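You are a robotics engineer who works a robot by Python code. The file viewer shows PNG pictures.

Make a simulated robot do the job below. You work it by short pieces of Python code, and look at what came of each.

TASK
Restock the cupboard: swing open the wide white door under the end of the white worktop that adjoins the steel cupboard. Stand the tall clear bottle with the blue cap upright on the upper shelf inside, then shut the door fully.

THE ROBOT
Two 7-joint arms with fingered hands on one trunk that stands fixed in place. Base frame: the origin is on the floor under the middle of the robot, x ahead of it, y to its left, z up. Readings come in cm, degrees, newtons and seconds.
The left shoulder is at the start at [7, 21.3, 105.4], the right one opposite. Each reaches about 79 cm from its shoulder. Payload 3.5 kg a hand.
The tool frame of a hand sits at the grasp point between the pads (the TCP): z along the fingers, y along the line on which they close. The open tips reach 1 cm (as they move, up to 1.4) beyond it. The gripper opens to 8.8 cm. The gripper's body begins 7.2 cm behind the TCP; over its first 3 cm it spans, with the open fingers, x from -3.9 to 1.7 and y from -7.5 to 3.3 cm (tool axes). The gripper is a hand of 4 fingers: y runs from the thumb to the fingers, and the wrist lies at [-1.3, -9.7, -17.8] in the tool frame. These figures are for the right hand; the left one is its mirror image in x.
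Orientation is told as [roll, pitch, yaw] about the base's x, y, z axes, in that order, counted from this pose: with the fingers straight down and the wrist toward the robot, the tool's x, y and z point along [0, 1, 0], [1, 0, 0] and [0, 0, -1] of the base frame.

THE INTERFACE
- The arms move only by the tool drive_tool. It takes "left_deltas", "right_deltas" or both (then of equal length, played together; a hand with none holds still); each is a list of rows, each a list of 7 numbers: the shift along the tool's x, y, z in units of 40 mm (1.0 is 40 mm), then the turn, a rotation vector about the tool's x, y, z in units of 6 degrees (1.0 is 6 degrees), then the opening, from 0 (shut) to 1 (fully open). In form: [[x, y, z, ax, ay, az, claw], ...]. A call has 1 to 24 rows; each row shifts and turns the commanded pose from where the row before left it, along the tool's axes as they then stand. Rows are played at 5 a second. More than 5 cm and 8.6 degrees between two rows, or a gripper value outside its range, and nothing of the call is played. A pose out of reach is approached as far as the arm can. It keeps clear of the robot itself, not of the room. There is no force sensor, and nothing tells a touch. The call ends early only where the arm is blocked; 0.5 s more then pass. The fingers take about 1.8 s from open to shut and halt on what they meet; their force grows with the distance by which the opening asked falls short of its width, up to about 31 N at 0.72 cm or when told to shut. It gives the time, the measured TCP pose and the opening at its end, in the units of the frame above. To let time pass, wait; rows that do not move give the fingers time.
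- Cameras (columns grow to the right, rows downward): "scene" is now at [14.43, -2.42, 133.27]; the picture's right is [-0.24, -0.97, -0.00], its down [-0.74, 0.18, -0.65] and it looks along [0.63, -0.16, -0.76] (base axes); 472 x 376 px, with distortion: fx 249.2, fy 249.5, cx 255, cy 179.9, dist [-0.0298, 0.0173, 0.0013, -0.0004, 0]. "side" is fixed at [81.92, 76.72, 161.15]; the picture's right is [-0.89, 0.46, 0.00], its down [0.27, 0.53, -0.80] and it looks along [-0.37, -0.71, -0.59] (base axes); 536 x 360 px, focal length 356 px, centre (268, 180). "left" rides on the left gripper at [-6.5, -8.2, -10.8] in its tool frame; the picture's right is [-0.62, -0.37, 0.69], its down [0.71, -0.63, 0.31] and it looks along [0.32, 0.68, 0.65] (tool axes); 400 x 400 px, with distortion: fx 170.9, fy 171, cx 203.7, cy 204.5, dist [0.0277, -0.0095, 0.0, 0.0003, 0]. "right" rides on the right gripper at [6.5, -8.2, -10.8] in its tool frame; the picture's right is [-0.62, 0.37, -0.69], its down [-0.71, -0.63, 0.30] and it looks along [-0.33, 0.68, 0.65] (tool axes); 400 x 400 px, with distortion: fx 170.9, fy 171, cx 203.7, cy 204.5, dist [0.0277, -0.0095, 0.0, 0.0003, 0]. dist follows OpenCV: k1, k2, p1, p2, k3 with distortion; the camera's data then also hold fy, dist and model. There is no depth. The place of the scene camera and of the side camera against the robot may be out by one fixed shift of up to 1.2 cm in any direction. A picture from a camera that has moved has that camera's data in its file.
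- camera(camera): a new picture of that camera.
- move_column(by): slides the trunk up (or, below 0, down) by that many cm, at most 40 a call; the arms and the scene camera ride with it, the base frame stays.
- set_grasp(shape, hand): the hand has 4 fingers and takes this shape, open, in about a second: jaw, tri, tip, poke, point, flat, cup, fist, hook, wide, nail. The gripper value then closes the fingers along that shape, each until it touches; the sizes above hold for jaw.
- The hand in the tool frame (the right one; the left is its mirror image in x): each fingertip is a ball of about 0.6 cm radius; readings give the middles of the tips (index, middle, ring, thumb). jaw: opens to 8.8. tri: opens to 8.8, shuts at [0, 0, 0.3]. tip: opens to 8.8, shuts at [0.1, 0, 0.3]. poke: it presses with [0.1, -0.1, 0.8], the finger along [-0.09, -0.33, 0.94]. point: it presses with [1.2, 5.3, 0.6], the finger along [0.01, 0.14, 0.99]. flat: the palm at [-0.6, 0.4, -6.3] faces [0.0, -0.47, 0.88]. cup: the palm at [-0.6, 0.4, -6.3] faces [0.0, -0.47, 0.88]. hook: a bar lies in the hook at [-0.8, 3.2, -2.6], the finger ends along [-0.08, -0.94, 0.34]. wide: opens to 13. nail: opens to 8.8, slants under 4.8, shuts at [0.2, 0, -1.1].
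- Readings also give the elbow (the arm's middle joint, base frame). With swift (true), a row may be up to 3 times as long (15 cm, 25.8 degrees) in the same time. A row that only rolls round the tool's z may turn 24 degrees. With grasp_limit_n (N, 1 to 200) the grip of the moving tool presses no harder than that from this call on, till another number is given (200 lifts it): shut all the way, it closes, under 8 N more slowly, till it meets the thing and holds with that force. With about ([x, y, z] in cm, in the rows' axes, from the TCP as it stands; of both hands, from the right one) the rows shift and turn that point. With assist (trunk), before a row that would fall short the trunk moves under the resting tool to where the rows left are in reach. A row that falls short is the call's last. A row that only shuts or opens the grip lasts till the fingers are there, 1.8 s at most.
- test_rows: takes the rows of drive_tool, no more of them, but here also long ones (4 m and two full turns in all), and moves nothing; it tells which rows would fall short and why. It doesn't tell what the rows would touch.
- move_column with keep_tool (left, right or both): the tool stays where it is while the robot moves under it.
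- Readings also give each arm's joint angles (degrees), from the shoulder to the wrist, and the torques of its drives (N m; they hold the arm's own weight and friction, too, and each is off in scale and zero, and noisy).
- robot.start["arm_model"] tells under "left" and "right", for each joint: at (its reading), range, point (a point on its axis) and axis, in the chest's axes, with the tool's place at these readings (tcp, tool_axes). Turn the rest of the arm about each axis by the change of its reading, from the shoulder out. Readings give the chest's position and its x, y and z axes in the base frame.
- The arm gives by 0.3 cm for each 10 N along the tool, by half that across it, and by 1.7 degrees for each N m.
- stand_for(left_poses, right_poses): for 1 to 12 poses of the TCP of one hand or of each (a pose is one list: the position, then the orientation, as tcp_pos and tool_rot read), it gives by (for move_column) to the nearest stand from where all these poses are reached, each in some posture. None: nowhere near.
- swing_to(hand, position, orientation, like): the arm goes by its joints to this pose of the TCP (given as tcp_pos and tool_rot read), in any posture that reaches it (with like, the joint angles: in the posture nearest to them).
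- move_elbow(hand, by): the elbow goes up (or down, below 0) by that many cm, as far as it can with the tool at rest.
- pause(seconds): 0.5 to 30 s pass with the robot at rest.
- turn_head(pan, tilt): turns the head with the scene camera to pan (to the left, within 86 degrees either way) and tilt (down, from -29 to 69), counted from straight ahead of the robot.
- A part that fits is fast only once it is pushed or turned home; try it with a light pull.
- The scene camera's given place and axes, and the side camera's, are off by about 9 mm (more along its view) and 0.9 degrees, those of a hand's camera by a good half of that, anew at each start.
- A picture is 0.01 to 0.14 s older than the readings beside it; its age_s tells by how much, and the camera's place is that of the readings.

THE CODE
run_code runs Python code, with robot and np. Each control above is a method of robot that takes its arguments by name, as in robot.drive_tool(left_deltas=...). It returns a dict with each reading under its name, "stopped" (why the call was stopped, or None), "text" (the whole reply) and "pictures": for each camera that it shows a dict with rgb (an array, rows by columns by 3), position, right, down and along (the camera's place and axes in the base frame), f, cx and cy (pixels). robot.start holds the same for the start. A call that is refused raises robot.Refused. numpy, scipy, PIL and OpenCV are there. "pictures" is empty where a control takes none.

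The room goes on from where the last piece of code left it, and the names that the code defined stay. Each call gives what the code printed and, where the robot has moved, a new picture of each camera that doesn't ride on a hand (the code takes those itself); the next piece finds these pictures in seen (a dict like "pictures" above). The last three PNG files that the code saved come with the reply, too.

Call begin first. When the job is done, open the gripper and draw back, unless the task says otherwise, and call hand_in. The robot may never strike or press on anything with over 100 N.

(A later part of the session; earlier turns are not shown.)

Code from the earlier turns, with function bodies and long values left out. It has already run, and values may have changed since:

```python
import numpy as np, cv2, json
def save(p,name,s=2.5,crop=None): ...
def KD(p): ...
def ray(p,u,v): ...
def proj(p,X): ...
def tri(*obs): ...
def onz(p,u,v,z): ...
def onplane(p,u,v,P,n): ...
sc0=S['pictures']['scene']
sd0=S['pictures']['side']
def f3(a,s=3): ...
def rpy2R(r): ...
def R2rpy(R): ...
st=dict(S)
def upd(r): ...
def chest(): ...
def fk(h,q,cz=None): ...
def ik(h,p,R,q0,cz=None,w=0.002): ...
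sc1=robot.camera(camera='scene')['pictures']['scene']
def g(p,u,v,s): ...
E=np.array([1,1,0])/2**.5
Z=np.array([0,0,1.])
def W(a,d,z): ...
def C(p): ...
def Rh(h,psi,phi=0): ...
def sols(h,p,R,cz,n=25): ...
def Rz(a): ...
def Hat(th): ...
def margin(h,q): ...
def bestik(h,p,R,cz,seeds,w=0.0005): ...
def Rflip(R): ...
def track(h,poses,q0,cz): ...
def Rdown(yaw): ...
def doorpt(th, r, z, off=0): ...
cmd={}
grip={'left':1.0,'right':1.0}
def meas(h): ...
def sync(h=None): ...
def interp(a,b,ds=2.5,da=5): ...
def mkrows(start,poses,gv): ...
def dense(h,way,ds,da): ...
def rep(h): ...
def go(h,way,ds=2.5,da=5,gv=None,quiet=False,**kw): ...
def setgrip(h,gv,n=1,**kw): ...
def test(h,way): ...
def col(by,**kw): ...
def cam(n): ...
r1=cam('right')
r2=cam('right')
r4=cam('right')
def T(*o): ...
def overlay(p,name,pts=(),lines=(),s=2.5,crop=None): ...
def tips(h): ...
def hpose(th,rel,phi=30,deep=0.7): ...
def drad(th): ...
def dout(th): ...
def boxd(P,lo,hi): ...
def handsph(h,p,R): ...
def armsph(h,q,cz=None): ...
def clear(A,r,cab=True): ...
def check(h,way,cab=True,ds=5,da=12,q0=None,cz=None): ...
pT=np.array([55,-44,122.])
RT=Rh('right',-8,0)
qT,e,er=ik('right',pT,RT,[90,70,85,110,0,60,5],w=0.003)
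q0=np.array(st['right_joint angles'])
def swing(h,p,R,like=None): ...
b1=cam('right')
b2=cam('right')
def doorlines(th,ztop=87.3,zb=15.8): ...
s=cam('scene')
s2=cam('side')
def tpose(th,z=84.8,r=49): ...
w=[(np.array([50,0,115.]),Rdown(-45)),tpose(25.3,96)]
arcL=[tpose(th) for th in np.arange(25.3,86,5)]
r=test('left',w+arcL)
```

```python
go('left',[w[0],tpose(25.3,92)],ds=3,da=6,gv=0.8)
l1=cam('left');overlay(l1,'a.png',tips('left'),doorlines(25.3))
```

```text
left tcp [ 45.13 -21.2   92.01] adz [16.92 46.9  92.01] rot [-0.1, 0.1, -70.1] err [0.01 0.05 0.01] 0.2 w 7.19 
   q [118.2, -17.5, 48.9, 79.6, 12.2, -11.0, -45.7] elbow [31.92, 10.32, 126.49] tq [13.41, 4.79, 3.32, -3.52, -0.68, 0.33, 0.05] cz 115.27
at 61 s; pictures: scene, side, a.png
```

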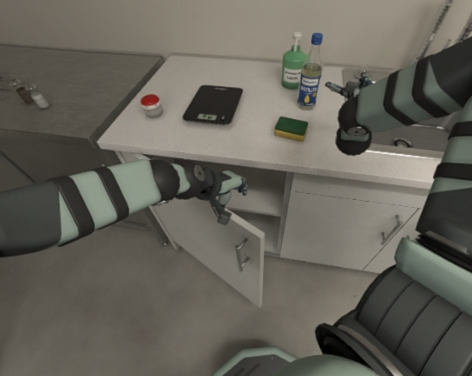

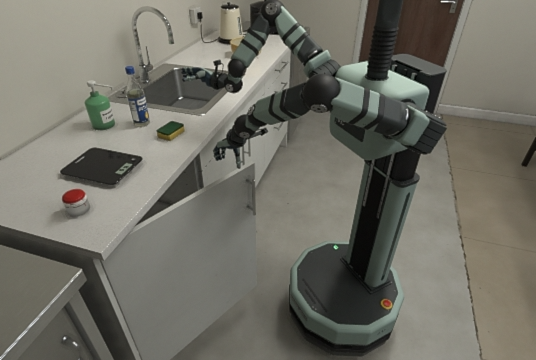

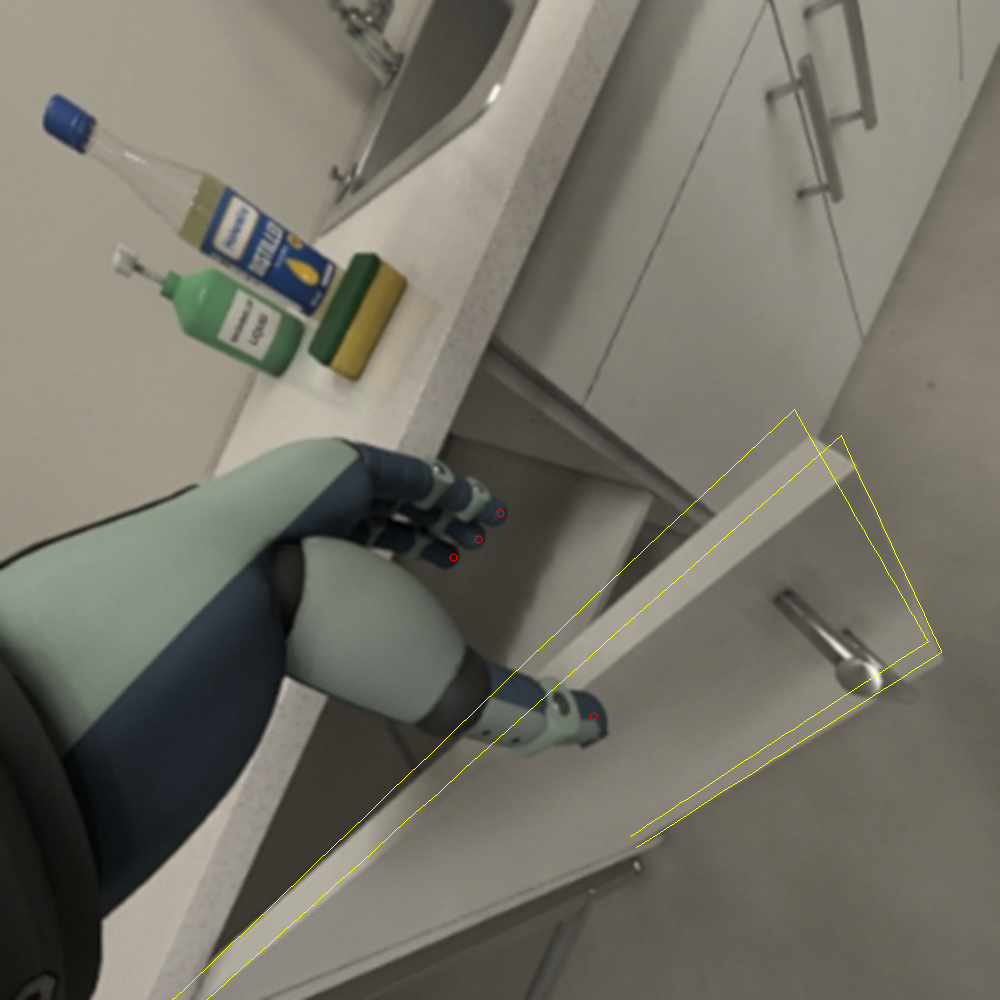

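```python
go('left',[tpose(26,85)],ds=1.5)
setgrip('left',0.36)
l2=cam('left');overlay(l2,'a.png',tips('left'),doorlines(26),s=2)
ths=np.r_[26.3,26.8,27.5,28.5,np.arange(30,53,1.5),53.5,54.3,54.8,55]
go('left',[tpose(th,85) for th in ths],ds=2)
print(st['left_fingertips'])
l3=cam('left');overlay(l3,'b.png',tips('left'),doorlines(55),s=2)
```

```text
left tcp [ 44.92 -20.77  85.19] adz [17.08 46.45 85.19] rot [-0.2, 0.2, -70.6] err [ 0.01 -0.08  0.19] 0.5 w 7.19 
   q [106.4, -17.3, 48.2, 76.9, 14.1, -4.8, -53.8] elbow [33.87, 10.4, 121.58] tq [13.85, 2.79, 3.79, -2.58, -0.78, 0.32, 0.08] cz 115.29
width 3.08 tips [[-0.52, 2.04, 0.35], [0.93, 2.25, 0.33], [2.37, 2.32, -0.01], [0.0, -2.24, 0.23]]
left tcp [42.87  3.78 85.14] adz [32.99 27.64 85.14] rot [0.0, -0.1, -99.8] err [0.03 0.02 0.14] 0.2 w 3.32 
   q [116.5, 15.4, 27.5, 102.9, -5.9, -23.0, -96.4] elbow [34.04, 27.61, 125.55] tq [13.1, -0.05, 3.07, -2.29, -0.82, -0.11, 0.05] cz 115.18
[[-0.48, 2.09, 0.29], [0.93, 2.25, 0.33], [2.37, 2.32, -0.01], [0.08, -2.27, 0.15]]
at 69 s; pictures: scene, side, a.png, b.png
```

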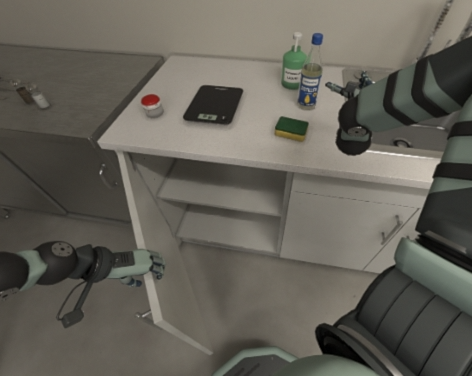

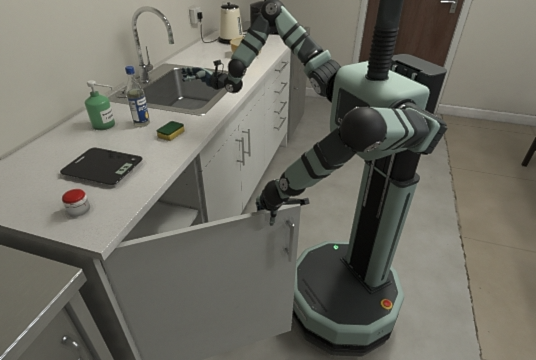

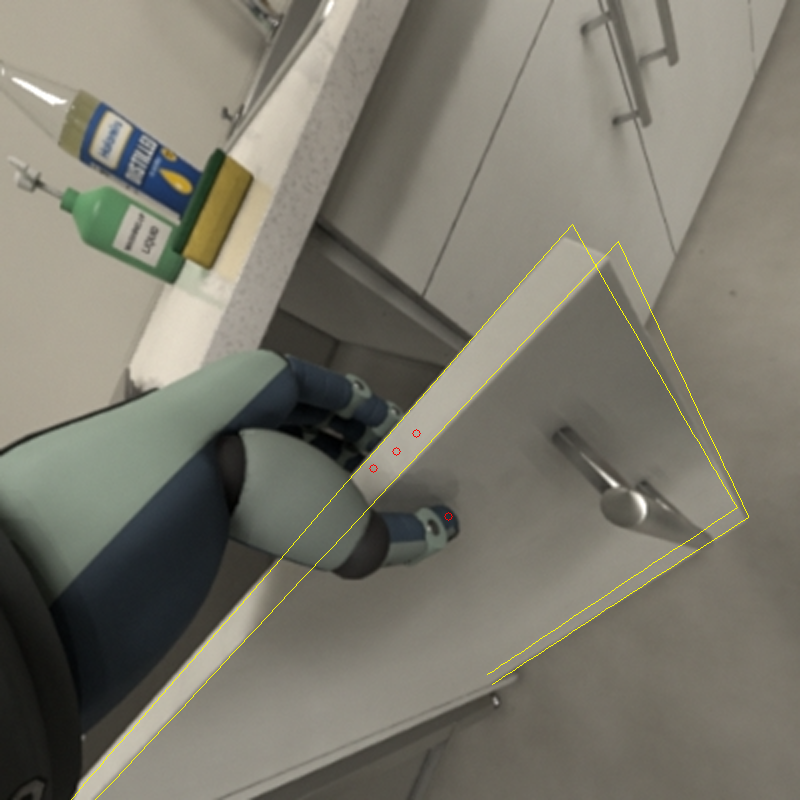

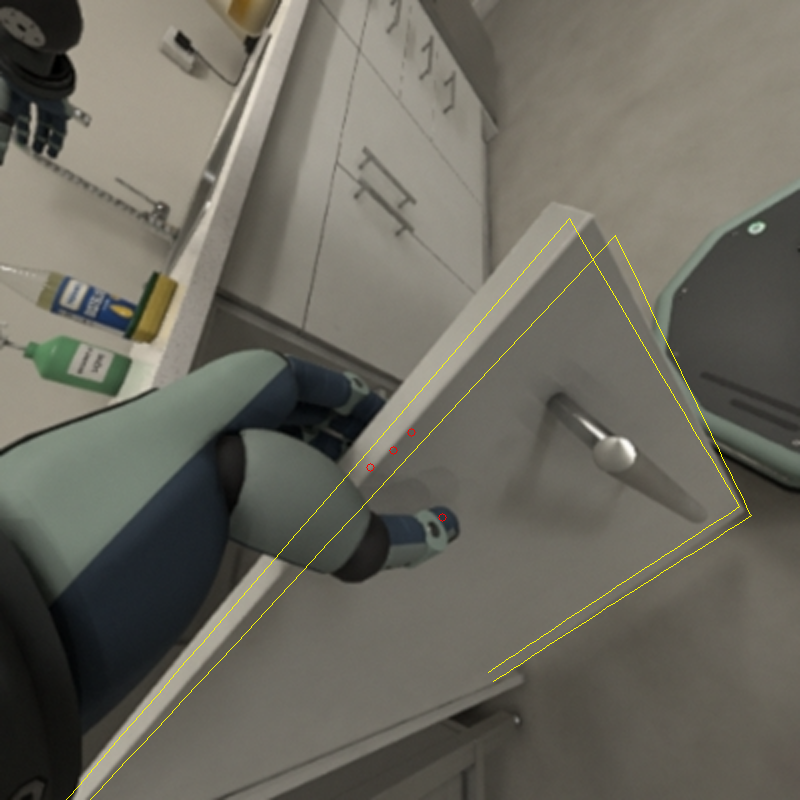

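```python
ths=np.r_[55.3,55.8,56.5,57.5,np.arange(59,80,1.5),80.5,81.3,82,82.5,82.8,83]
go('left',[tpose(th,85) for th in ths],ds=2)
print(st['left_fingertips'])
setgrip('left',0.7)
go('left',[tpose(83,98)],ds=2)
doorth=82
l4=cam('left');overlay(l4,'a.png',tips('left'),doorlines(82),s=2.5)
```

```text
left tcp [52.42 25.44 85.15] adz [55.06 19.08 85.15] rot [-0.3, 0.3, -127.8] err [ 0.07 -0.04  0.15] 0.5 w 3.32 
   q [103.6, 22.2, 13.0, 55.7, -17.9, -76.9, -125.3] elbow [34.7, 31.87, 119.11] tq [16.36, -1.34, 1.72, -4.06, -0.33, -0.22, 0.07] cz 115.18
[[-0.48, 2.09, 0.29], [0.93, 2.25, 0.33], [2.37, 2.32, -0.01], [0.08, -2.27, 0.15]]
width 5.87 tips [[-0.5, 3.57, 0.26], [0.94, 3.58, 0.33], [2.3, 3.68, 0.03], [0.08, -3.68, 0.24]]
left tcp [52.23 25.32 98.02] adz [54.84 19.03 98.02] rot [-0.3, 0.3, -127.8] err [-0.12 -0.16  0.02] 0.5 w 5.92 
   q [121.3, 24.0, 12.8, 62.9, -17.8, -86.1, -118.5] elbow [31.61, 32.62, 126.97] tq [14.88, -2.62, 2.25, -4.51, -0.28, -0.29, 0.08] cz 115.18
at 77 s; pictures: scene, side, a.png
```

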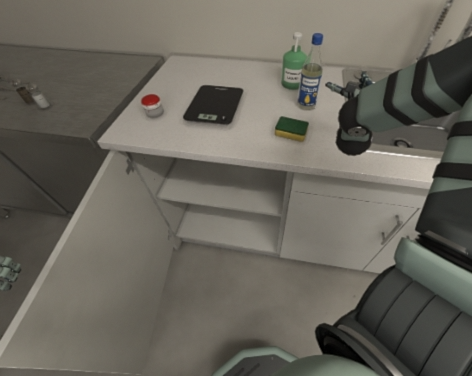

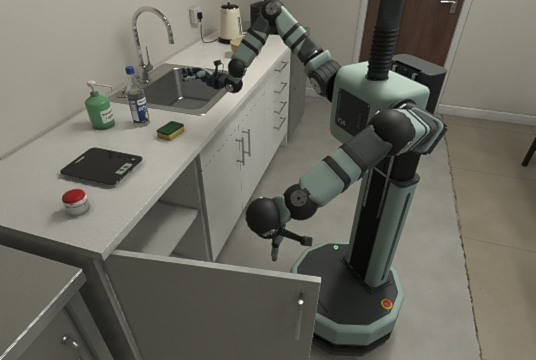

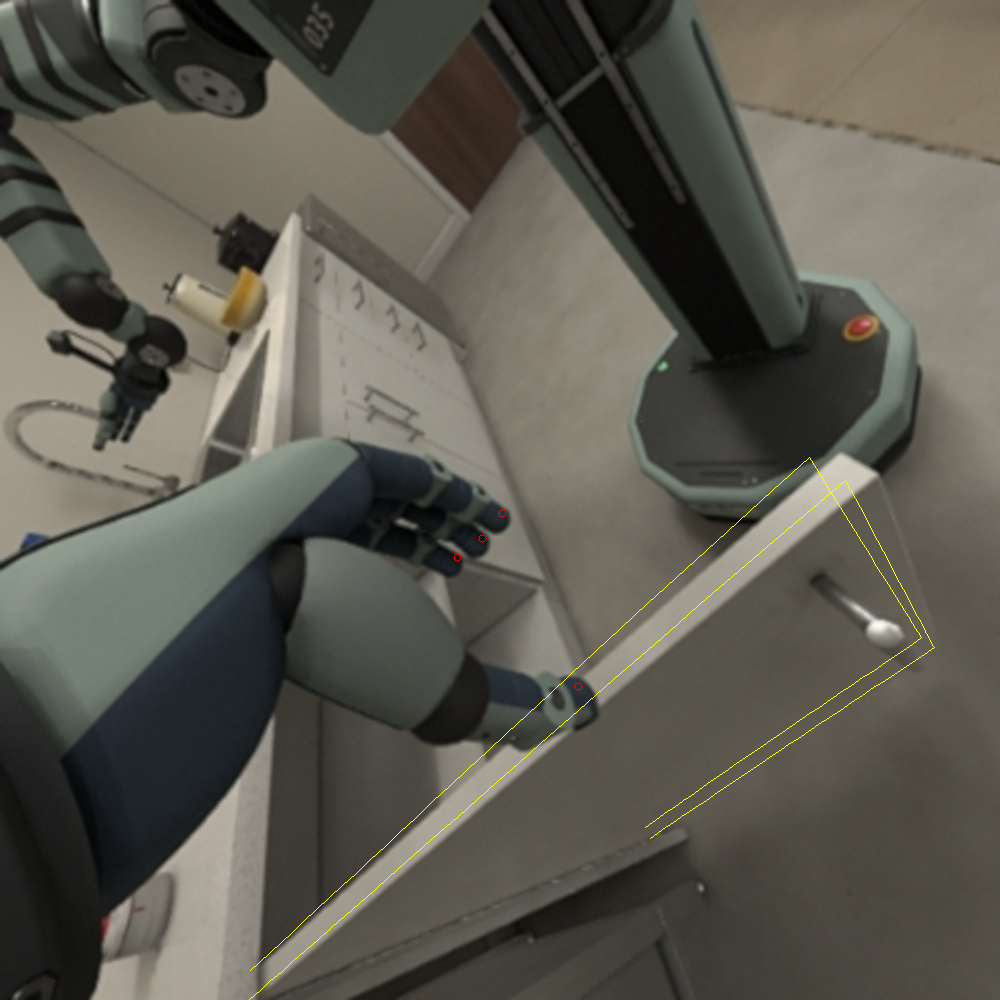

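```python
scD=seen['scene'];sdD=seen['side']
save(scD,'a.png',6,crop=(120,130,320,280));save(sdD,'b.png',7,crop=(90,140,250,280))
```

```text
at 77 s; pictures: a.png, b.png
```

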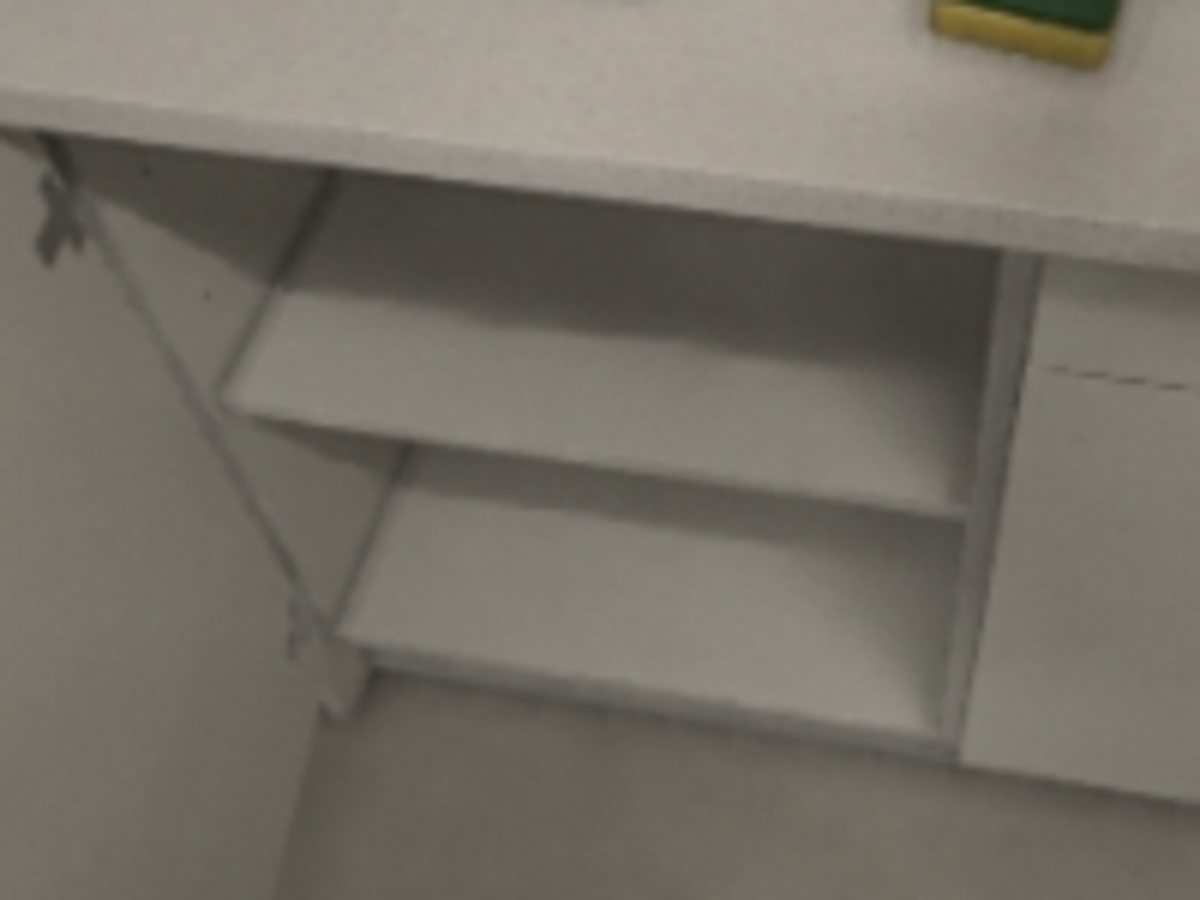

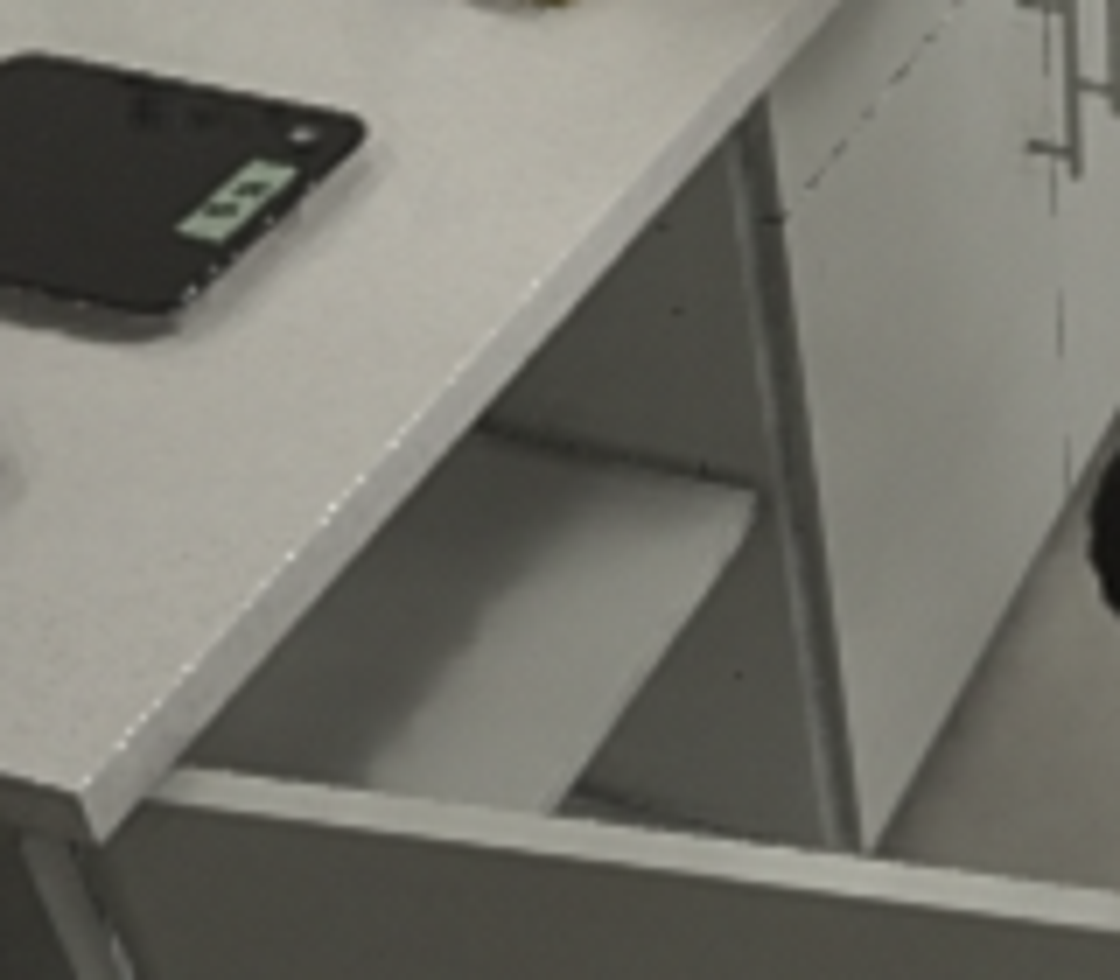

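```python
def gc(p,u,v,s,x0,y0): return (p,x0+f3(u,s),y0+f3(v,s))
print('shelf right',*T(gc(scD,968,506,6,120,130),gc(sdD,754,490,7,90,140),g(l1,646,492,2.5)))
w=[(np.array([44,0,100.]),Rdown(-85)),(np.array([44,-12,85.]),Rdown(-70)),(np.array([46,-16,68.]),Rdown(-70))]
r=test('left',w);check('left',w,ds=10,da=20)
if 'every row' in r['text']:
    go('left',w[:2],ds=3,da=6);l5=cam('left')
    go('left',w[2:],ds=3,da=6);l6=cam('left')
    save(l5,'a.png');save(l6,'b.png')
```

```text
shelf right [ 4.35 71.13 52.65] [0.56, 0.87, 0.36]
every row is in reach
left fingertips at the last pose, as now bent (base frame): [[46.8, -19.7, 67.8], [48.1, -19.2, 67.8], [49.4, -18.8, 68.1], [44.8, -12.6, 67.9]]
[ 130.   23.   18.   84.  -11.  -66. -106.] 0.0 {'top': (35.9, 1), 'cab': (40.4, 1), 'door': (10.3, 2), 'bar': (14.6, 2), 'base': (75.8, 0)}
[135.  23.  28.  99.  -3. -45. -91.] 0.0 {'top': (31.3, 1), 'cab': (35.9, 1), 'door': (14.9, 2), 'bar': (19.8, 2), 'base': (75.6, 0)}
[135.  19.  41. 108.   6. -25. -72.] 0.0 {'top': (27.2, 1), 'cab': (31.8, 1), 'door': (22.4, 2), 'bar': (27.3, 2), 'base': (75.9, 2)}
[121.  11.  48. 105.  12.  -9. -67.] 0.0 {'top': (21.3, 1), 'cab': (25.6, 1), 'door': (24.6, 2), 'bar': (30.0, 2), 'base': (68.4, 2)}
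[101.   3.  59.  94.  25.   5. -68.] 0.0 {'top': (16.7, 3), 'cab': (20.7, 3), 'door': (25.2, 20), 'bar': (28.8, 19), 'base': (61.1, 2)}
[ 81.   1.  66.  78.  28.   8. -86.] 0.0 {'top': (16.1, 3), 'cab': (18.5, 3), 'door': (19.7, 18), 'bar': (22.9, 17), 'base': (53.3, 2)}
[  62.   -6.   78.   52.   29.    7. -109.] 0.0 {'top': (18.2, 5), 'cab': (16.4, 3), 'door': (17.2, 15), 'bar': (20.5, 15), 'base': (45.9, 2)}
left tcp [ 44.03 -12.17  85.08] adz [22.53 39.74 85.08] rot [0.1, 0.3, -70.0] err [ 0.03 -0.17  0.08] 0.3 w 5.92 
   q [112.4, -5.3, 42.4, 95.8, 7.5, 2.3, -56.0] elbow [34.99, 16.79, 124.49] tq [13.86, 2.72, 3.68, -2.64, -0.73, 0.24, 0.03] cz 115.31
left tcp [ 46.13 -16.24  68.09] adz [21.14 44.1  68.09] rot [0.1, 0.2, -70.1] err [ 0.13 -0.24  0.09] 0.2 w 5.92 
   q [78.1, -16.7, 35.9, 56.4, 4.6, -2.5, -68.9] elbow [33.35, 11.51, 107.47] tq [13.24, -1.04, 2.98, -2.17, -0.83, 0.26, -0.01] cz 115.46
at 83 s; pictures: scene, side, a.png, b.png
```

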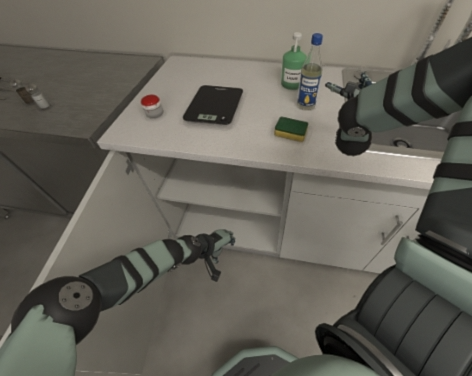

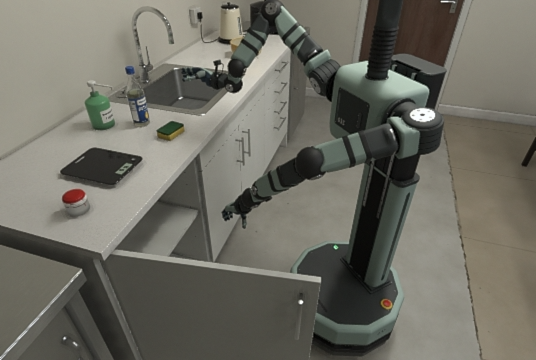

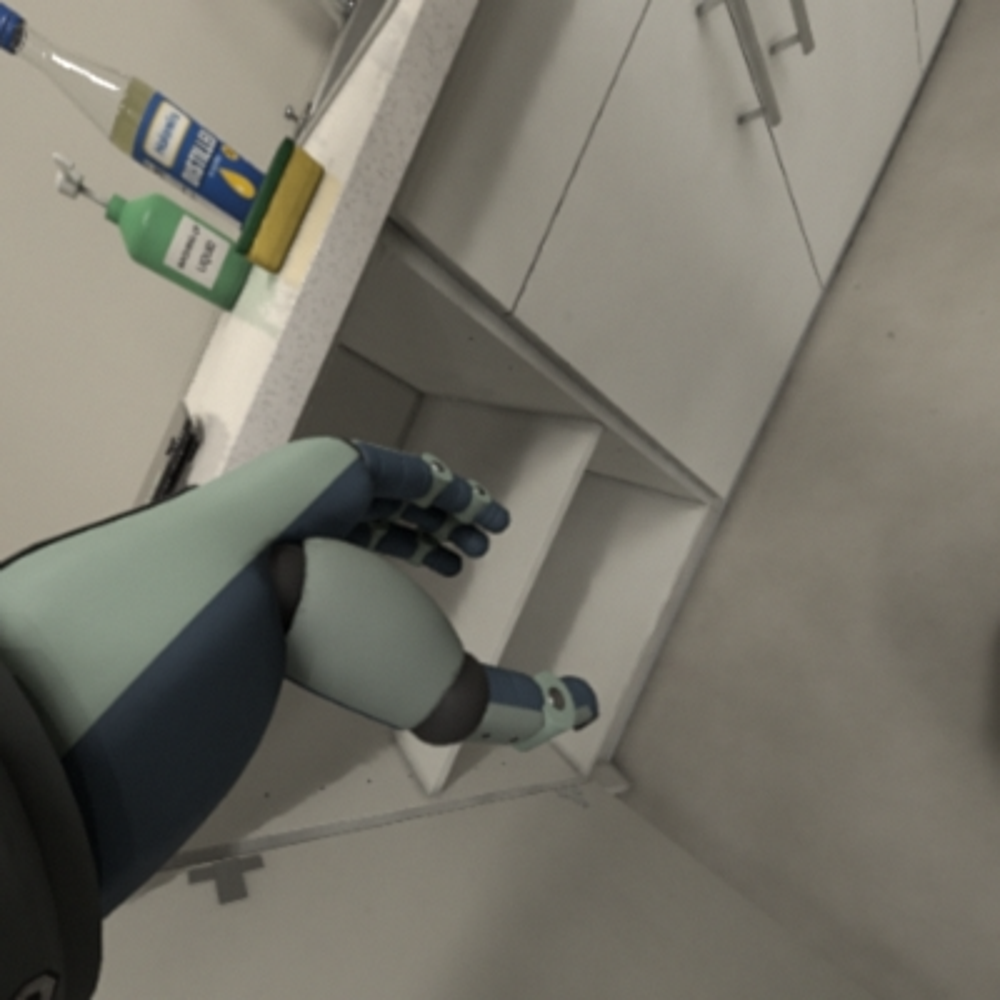

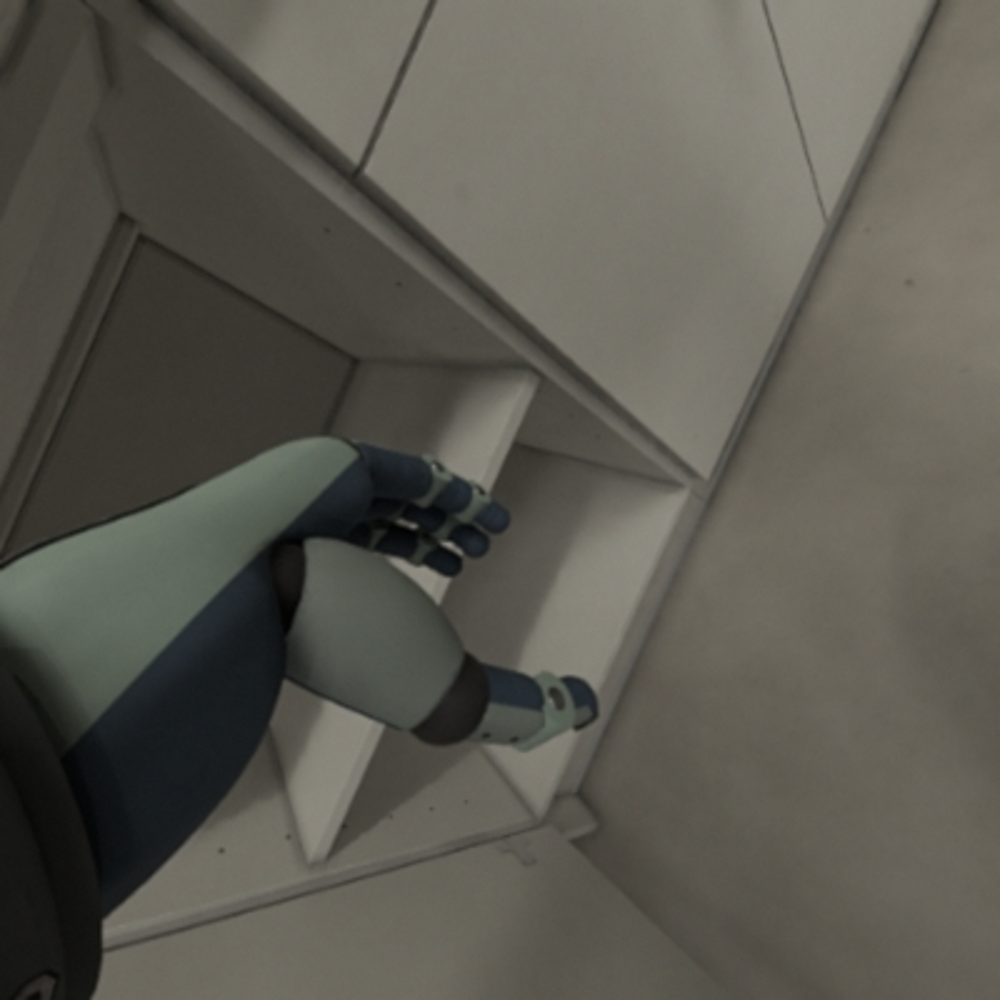

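```python
print('shelf right top',*T(g(l5,596,423,2.5),g(l6,531,369,2.5),g(l1,646,492,2.5)))
print('shelf right low',*T(g(l5,603,428,2.5),g(l6,541,377,2.5),g(l1,653,497,2.5)))
print('shelf left top',*T(g(l5,430,794,2.5),g(l6,311,863,2.5),gc(scD,222,400,6,120,130)))
print('shelf back right',*T(g(l5,421,393,2.5),g(l6,359,360,2.5)))
print('T junction',*T(g(l5,511,313,2.5),g(l6,358,175,2.5),g(l1,586,403,2.5)))
print('T junction',*T(g(l5,511,313,2.5),g(l6,358,175,2.5),g(l1,586,403,2.5),g(r1,547,861,2.5),g(r2,265,730,2.5),g(r4,358,597,2.5)))
for u,v in[(96,25),(117,88),(84,22)]: print('rail',C(onplane(*g(l6,u,v,2.5),W(3.9,0,0),E)))
print('cap top',*T(g(l1,51,113,2.5),g(b2,393,690,2.5),g(r4,727,917,2.5),g(sd0,389,203,3),g(sc0,1396,42,3)))
print('cap top hands',*T(g(l1,51,113,2.5),g(b2,393,690,2.5),g(r4,727,917,2.5)))
# bottle width
for p,a,b in[(l1,(226,186),(199,252)),(sc1,(761,260),(822,260))]:
    s_=2.5 if p is l1 else 3
    o,d1=ray(*g(p,*a,s_));_,d2=ray(*g(p,*b,s_));print('dia',np.arccos(d1@d2)*np.linalg.norm(np.array([67,-66,101])-o))
```

```text
shelf right top [ 4.37 70.94 52.22] [0.04, 0.11, 0.13]
shelf right low [ 4.53 70.47 50.96] [0.04, 0.08, 0.12]
shelf left top [59.62 69.7  53.5 ] [0.33, 0.16, 0.27]
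shelf back right [  3.24 127.57  51.92] [0.07, 0.07]
T junction [ 2.32 67.05 73.78] [0.07, 0.45, 0.51]
T junction [ 2.15 67.28 73.42] [0.26, 0.61, 0.43, 0.25, 0.22, 0.16]
rail [ 3.9  71.83 86.86]
rail [ 3.9  78.19 86.33]
rail [ 3.9  72.53 87.43]
cap top [  0.84  93.1  115.09] [0.45, 0.87, 0.46, 0.74, 0.34]
cap top hands [  0.66  92.04 114.72] [0.08, 0.36, 0.37]
dia 6.682471474721575
dia 6.6536799695891204
at 83 s; pictures: none, as the robot has not moved
```

```python
doorth=83
w=[(np.array([44,-10,88.]),Rdown(-70)),(np.array([48,5,102.]),Rdown(-40)),(np.array([42,42,102.]),Rdown(20)),(np.array([20,62,98.]),Rdown(60))]
r=test('left',w);check('left',w,ds=14,da=30)
if 'every row' in r['text']: go('left',w,ds=3.5,da=6)
for u,v in[(205,210),(226,186),(213,219)]: print(C(onplane(*g(l1,u,v,2.5),np.array([66,-65,0]),np.array([29,-52,0])/59.5)))
```

```text
left hand would fall short: row 4 (row 4: joint 1, 5 at its end (1 is at the shoulder); short by 29.8 cm and 39.0 degrees; another posture of the arm reaches the last pose; with assist the robot looks for a place from which the rows are in reach)
left fingertips at the last pose, as now bent (base frame): [[22.2, 64.8, 97.7], [21.0, 65.5, 97.7], [19.8, 66.3, 98.0], [18.1, 58.7, 97.8]]
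[ 87.   1.  60.  82.  23.   6. -79.] 0.0 {'top': (16.2, 3), 'cab': (19.3, 3), 'door': (21.7, 18), 'bar': (25.0, 18), 'base': (54.7, 2)}
[ 99.  11.  68.  99.  34.   5. -72.] 0.0 {'top': (18.1, 3), 'cab': (22.3, 1), 'door': (25.7, 19), 'bar': (29.1, 19), 'base': (63.9, 2)}
[110.  24.  70. 110.  42.   6. -57.] 0.0 {'top': (22.8, 1), 'cab': (27.3, 1), 'door': (23.7, 2), 'bar': (28.9, 2), 'base': (70.8, 2)}
[124.  33.  68. 115.  48.   1. -45.] 0.0 {'top': (28.9, 0), 'cab': (33.6, 0), 'door': (20.4, 1), 'bar': (26.4, 2), 'base': (78.1, 2)}
[135.  51.  58. 127.  55.   6. -35.] 0.0 {'top': (38.7, 0), 'cab': (43.3, 0), 'door': (14.5, 1), 'bar': (19.6, 1), 'base': (78.2, 2)}
[149.  68.  46. 130.  67.   8. -32.] 0.0 {'top': (49.3, 0), 'cab': (53.9, 0), 'door': (13.5, 0), 'bar': (16.0, 0), 'base': (79.1, 2)}
[165.  83.  36. 122.  83.  13. -36.] 0.1 {'top': (60.5, 0), 'cab': (64.9, 0), 'door': (17.1, 2), 'bar': (19.0, 0), 'base': (80.9, 2)}
[169.  77.  21. 118.  83.  17. -25.] 6.2 {'top': (62.1, 9), 'cab': (66.7, 9), 'door': (17.6, 2), 'bar': (21.0, 0), 'base': (79.2, 2)}
[169.  64.   1. 129.  83.  25.   7.] 9.0 {'top': (63.7, 9), 'cab': (68.2, 9), 'door': (17.5, 9), 'bar': (22.0, 9), 'base': (74.9, 2)}
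[148.  26. -88. 120. -42.   9.  -9.] 0.0 {'top': (71.6, 11), 'cab': (76.3, 11), 'door': (34.7, 9), 'bar': (39.5, 9), 'base': (79.2, 2)}
[  0.22  92.49 104.54]
[ -2.57  91.7  103.85]
[  0.49  92.57 103.79]
at 83 s; pictures: scene, side
```

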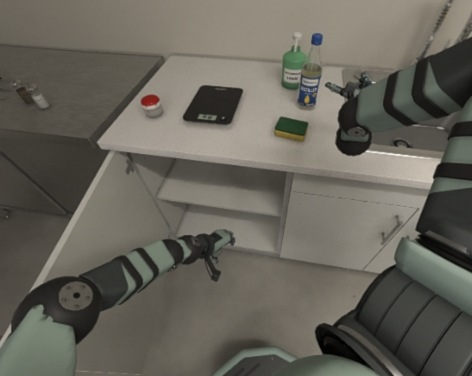

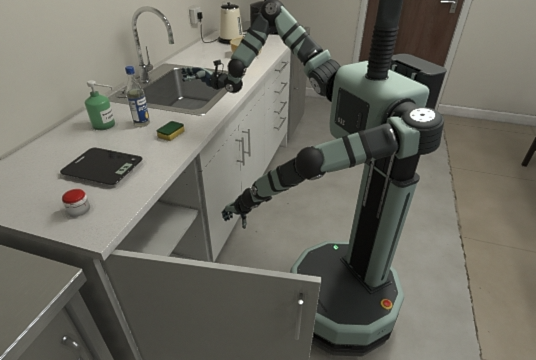

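```python
w=[(np.array([44,-10,88.]),Rdown(-70)),(np.array([48,5,102.]),Rdown(-50)),(np.array([44,42,101.]),Rdown(-30)),(np.array([26,60,92.]),Rdown(-15))]
r=test('left',w)
if 'every row' in r['text']:
    go('left',w,ds=3.5,da=6)
    for cz in(115,90,70): print(cz,clear(*armsph('left',st['left_joint angles'],cz)))
```

```text
every row is in reach
left fingertips at the last pose, as now bent (base frame): [[29.3, 58.5, 91.8], [29.7, 59.8, 91.8], [30.2, 61.2, 92.1], [22.4, 60.9, 91.9]]
left tcp [26.01 59.69 91.99] adz [ 60.6  -23.82  91.99] rot [0.0, -0.1, -15.1] err [ 0.01 -0.31 -0.01] 0.1 w 5.92 
   q [100.6, 117.3, 89.6, 87.4, 71.6, -20.4, -130.9] elbow [-4.03, 48.82, 113.44] tq [-0.34, -3.48, 5.76, 0.21, -0.62, -0.22, 0.07] cz 115.2
115 {'top': (71.8, 11), 'cab': (76.4, 11), 'door': (28.8, 0), 'bar': (31.9, 0), 'base': (75.7, 2)}
90 {'top': (67.9, 11), 'cab': (71.9, 11), 'door': (28.1, 4), 'bar': (30.9, 4), 'base': (55.3, 2)}
70 {'top': (70.0, 11), 'cab': (71.9, 11), 'door': (28.1, 4), 'bar': (34.7, 4), 'base': (39.0, 12)}
at 91 s; pictures: scene, side
```

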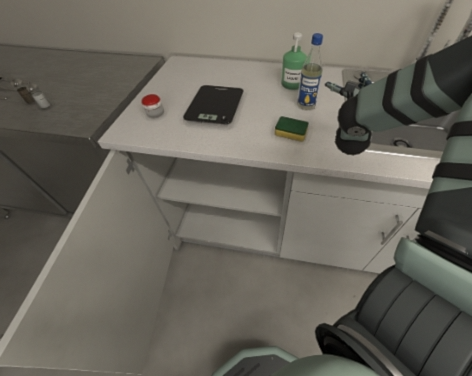

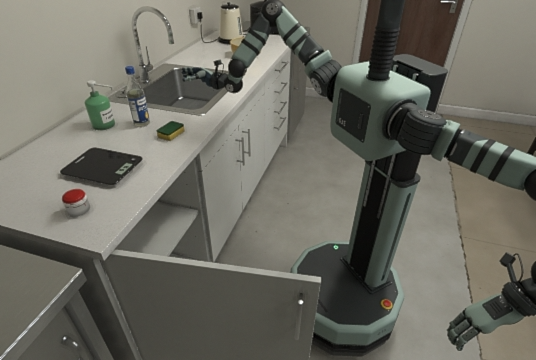

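```python
l7=cam('left')
col(-5)
upd(robot.set_grasp(shape='wide',hand='right'));grip['right']=1.0;print(st['right_grip_width'],st['right_fingertips'])
for gv in(0.7,0.5,0.35,1.0): setgrip('right',gv)
B=W(0.6,92.6,0)
Rb=Rh('right',-8,4)
w=[(B+Z*112-Rb[:,2]*11,Rb)]
r=test('right',w)
if 'every row' in r['text']:
    go('right',w);b3=cam('right');save(b3,'b.png')
save(l7,'a.png',1.5)
```

```text
cz 115.2 -> 110.01
12.9 [[0.49, 7.03, -1.22], [-0.9, 7.03, -0.99], [-2.29, 6.88, -1.03], [-0.06, -7.11, -1.35]]
width 9.07 tips [[0.52, 5.07, 0.08], [-0.85, 5.04, 0.2], [-2.35, 5.21, -0.08], [0.02, -5.24, -0.03]]
width 6.63 tips [[0.52, 3.81, 0.28], [-0.93, 3.87, 0.27], [-2.26, 3.92, 0.07], [0.04, -3.99, 0.29]]
width 4.34 tips [[0.49, 2.84, 0.29], [-0.93, 2.87, 0.33], [-2.26, 2.89, 0.07], [0.06, -2.76, 0.3]]
width 12.97 tips [[0.5, 7.06, -1.21], [-0.91, 7.14, -1.05], [-2.27, 7.06, -1.46], [-0.03, -7.14, -1.23]]
every row is in reach
right fingertips at the last pose, as now bent (base frame): [[52.8, -70.5, 113.3], [52.8, -70.6, 111.9], [52.4, -70.6, 110.5], [54.7, -56.5, 112.8]]
right tcp [ 55.04 -63.76 112.63] adz [ -6.17  84.   112.63] rot [85.7, -0.1, -97.7] err [ 0.   -0.23 -0.14] 0.4 w 12.97 
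   q [152.2, 28.5, -34.5, 95.4, 2.1, 41.0, 84.2] elbow [20.77, -36.83, 131.38] tq [6.56, -11.46, 0.55, -7.24, 0.06, 0.89, -0.02] cz 110.01
at 101 s; pictures: scene, side, b.png, a.png
```

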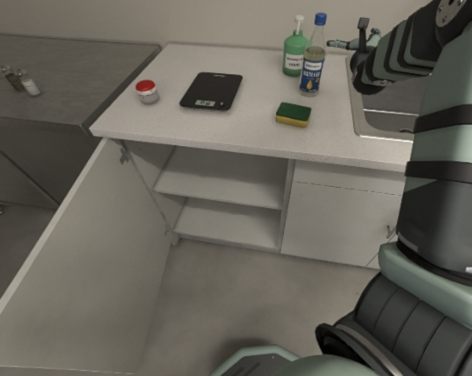

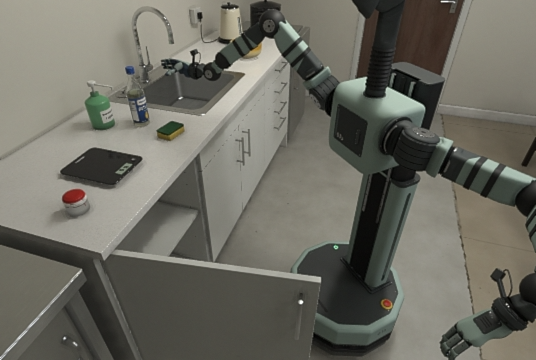

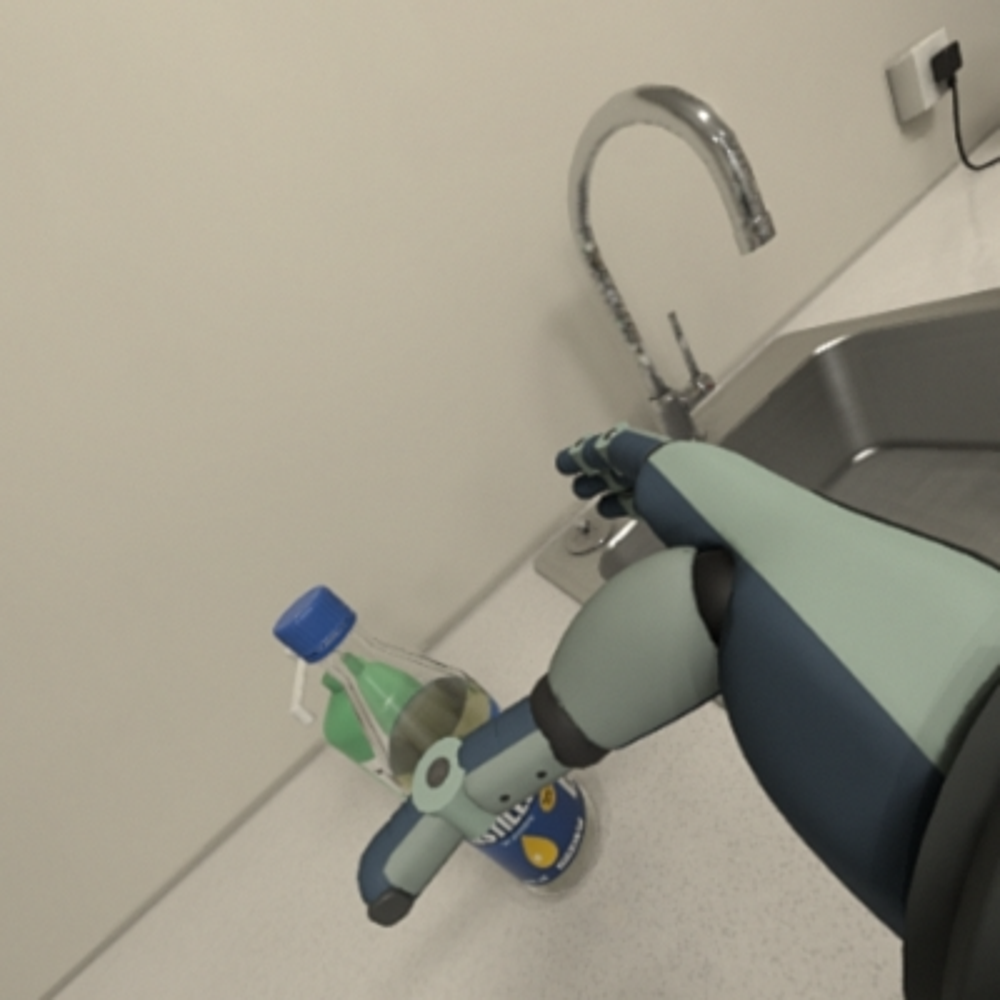

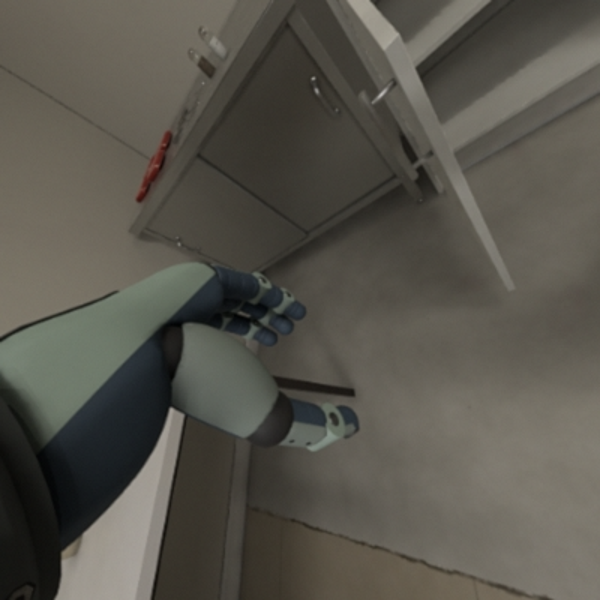

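```python
print('cap centre',*tri(g(b3,315,624,2.5),g(b2,398,701,2.5),g(r4,715,910,2.5),g(l1,69,124,2.5)))
print('cap centre R',*tri(g(b3,315,624,2.5),g(b2,398,701,2.5),g(r4,715,910,2.5)))
print('B',B)
def cyl(Bc,z0,z1,r=3.2):
    L=[]
    for z in(z0,z1):
        P=[np.array([Bc[0]+r*np.cos(t),Bc[1]+r*np.sin(t),z]) for t in np.linspace(0,2*np.pi,25)]
        L+=list(zip(P[:-1],P[1:]))
    return L
def botlines(Bc,zb): return cyl(Bc,zb,zb+13.5)+cyl(Bc,zb+22.2,zb+24.2,1.55)
w=[(B+Z*102.3-Rb[:,2]*9,Rb)]
r=test('right',w+[(B+Z*102.3+Rb[:,2]*1.5,Rb)])
if 'every row' in r['text']:
    go('right',w,ds=2);b4=cam('right')
    overlay(b3,'a.png',lines=botlines(B,90.7));overlay(b4,'b.png',lines=botlines(B,90.7))
    save(cam('side'),'c.png',6,crop=(80,40,260,160))
```

```text
cap centre [ 65.69 -64.42 113.67] [0.38, 0.49, 0.65, 0.29]
cap centre R [ 65.95 -64.48 113.62] [0.33, 0.39, 0.7]
B [ 65.9  -65.05   0.  ]
every row is in reach
right fingertips at the last pose, as now bent (base frame): [[65.2, -72.3, 102.7], [65.2, -72.4, 101.3], [64.8, -72.3, 99.9], [67.0, -58.3, 102.2]]
right tcp [ 56.95 -64.13 102.83] adz [ -5.08  85.62 102.83] rot [85.9, 0.0, -97.7] err [-0.06 -0.33 -0.1 ] 0.3 w 12.97 
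   q [135.9, 35.8, -25.7, 89.2, 3.6, 50.5, 86.1] elbow [24.78, -39.57, 124.75] tq [8.21, -11.05, -0.06, -5.81, -0.08, 0.87, -0.08] cz 109.94
at 102 s; pictures: scene, side, a.png, b.png, c.png
```

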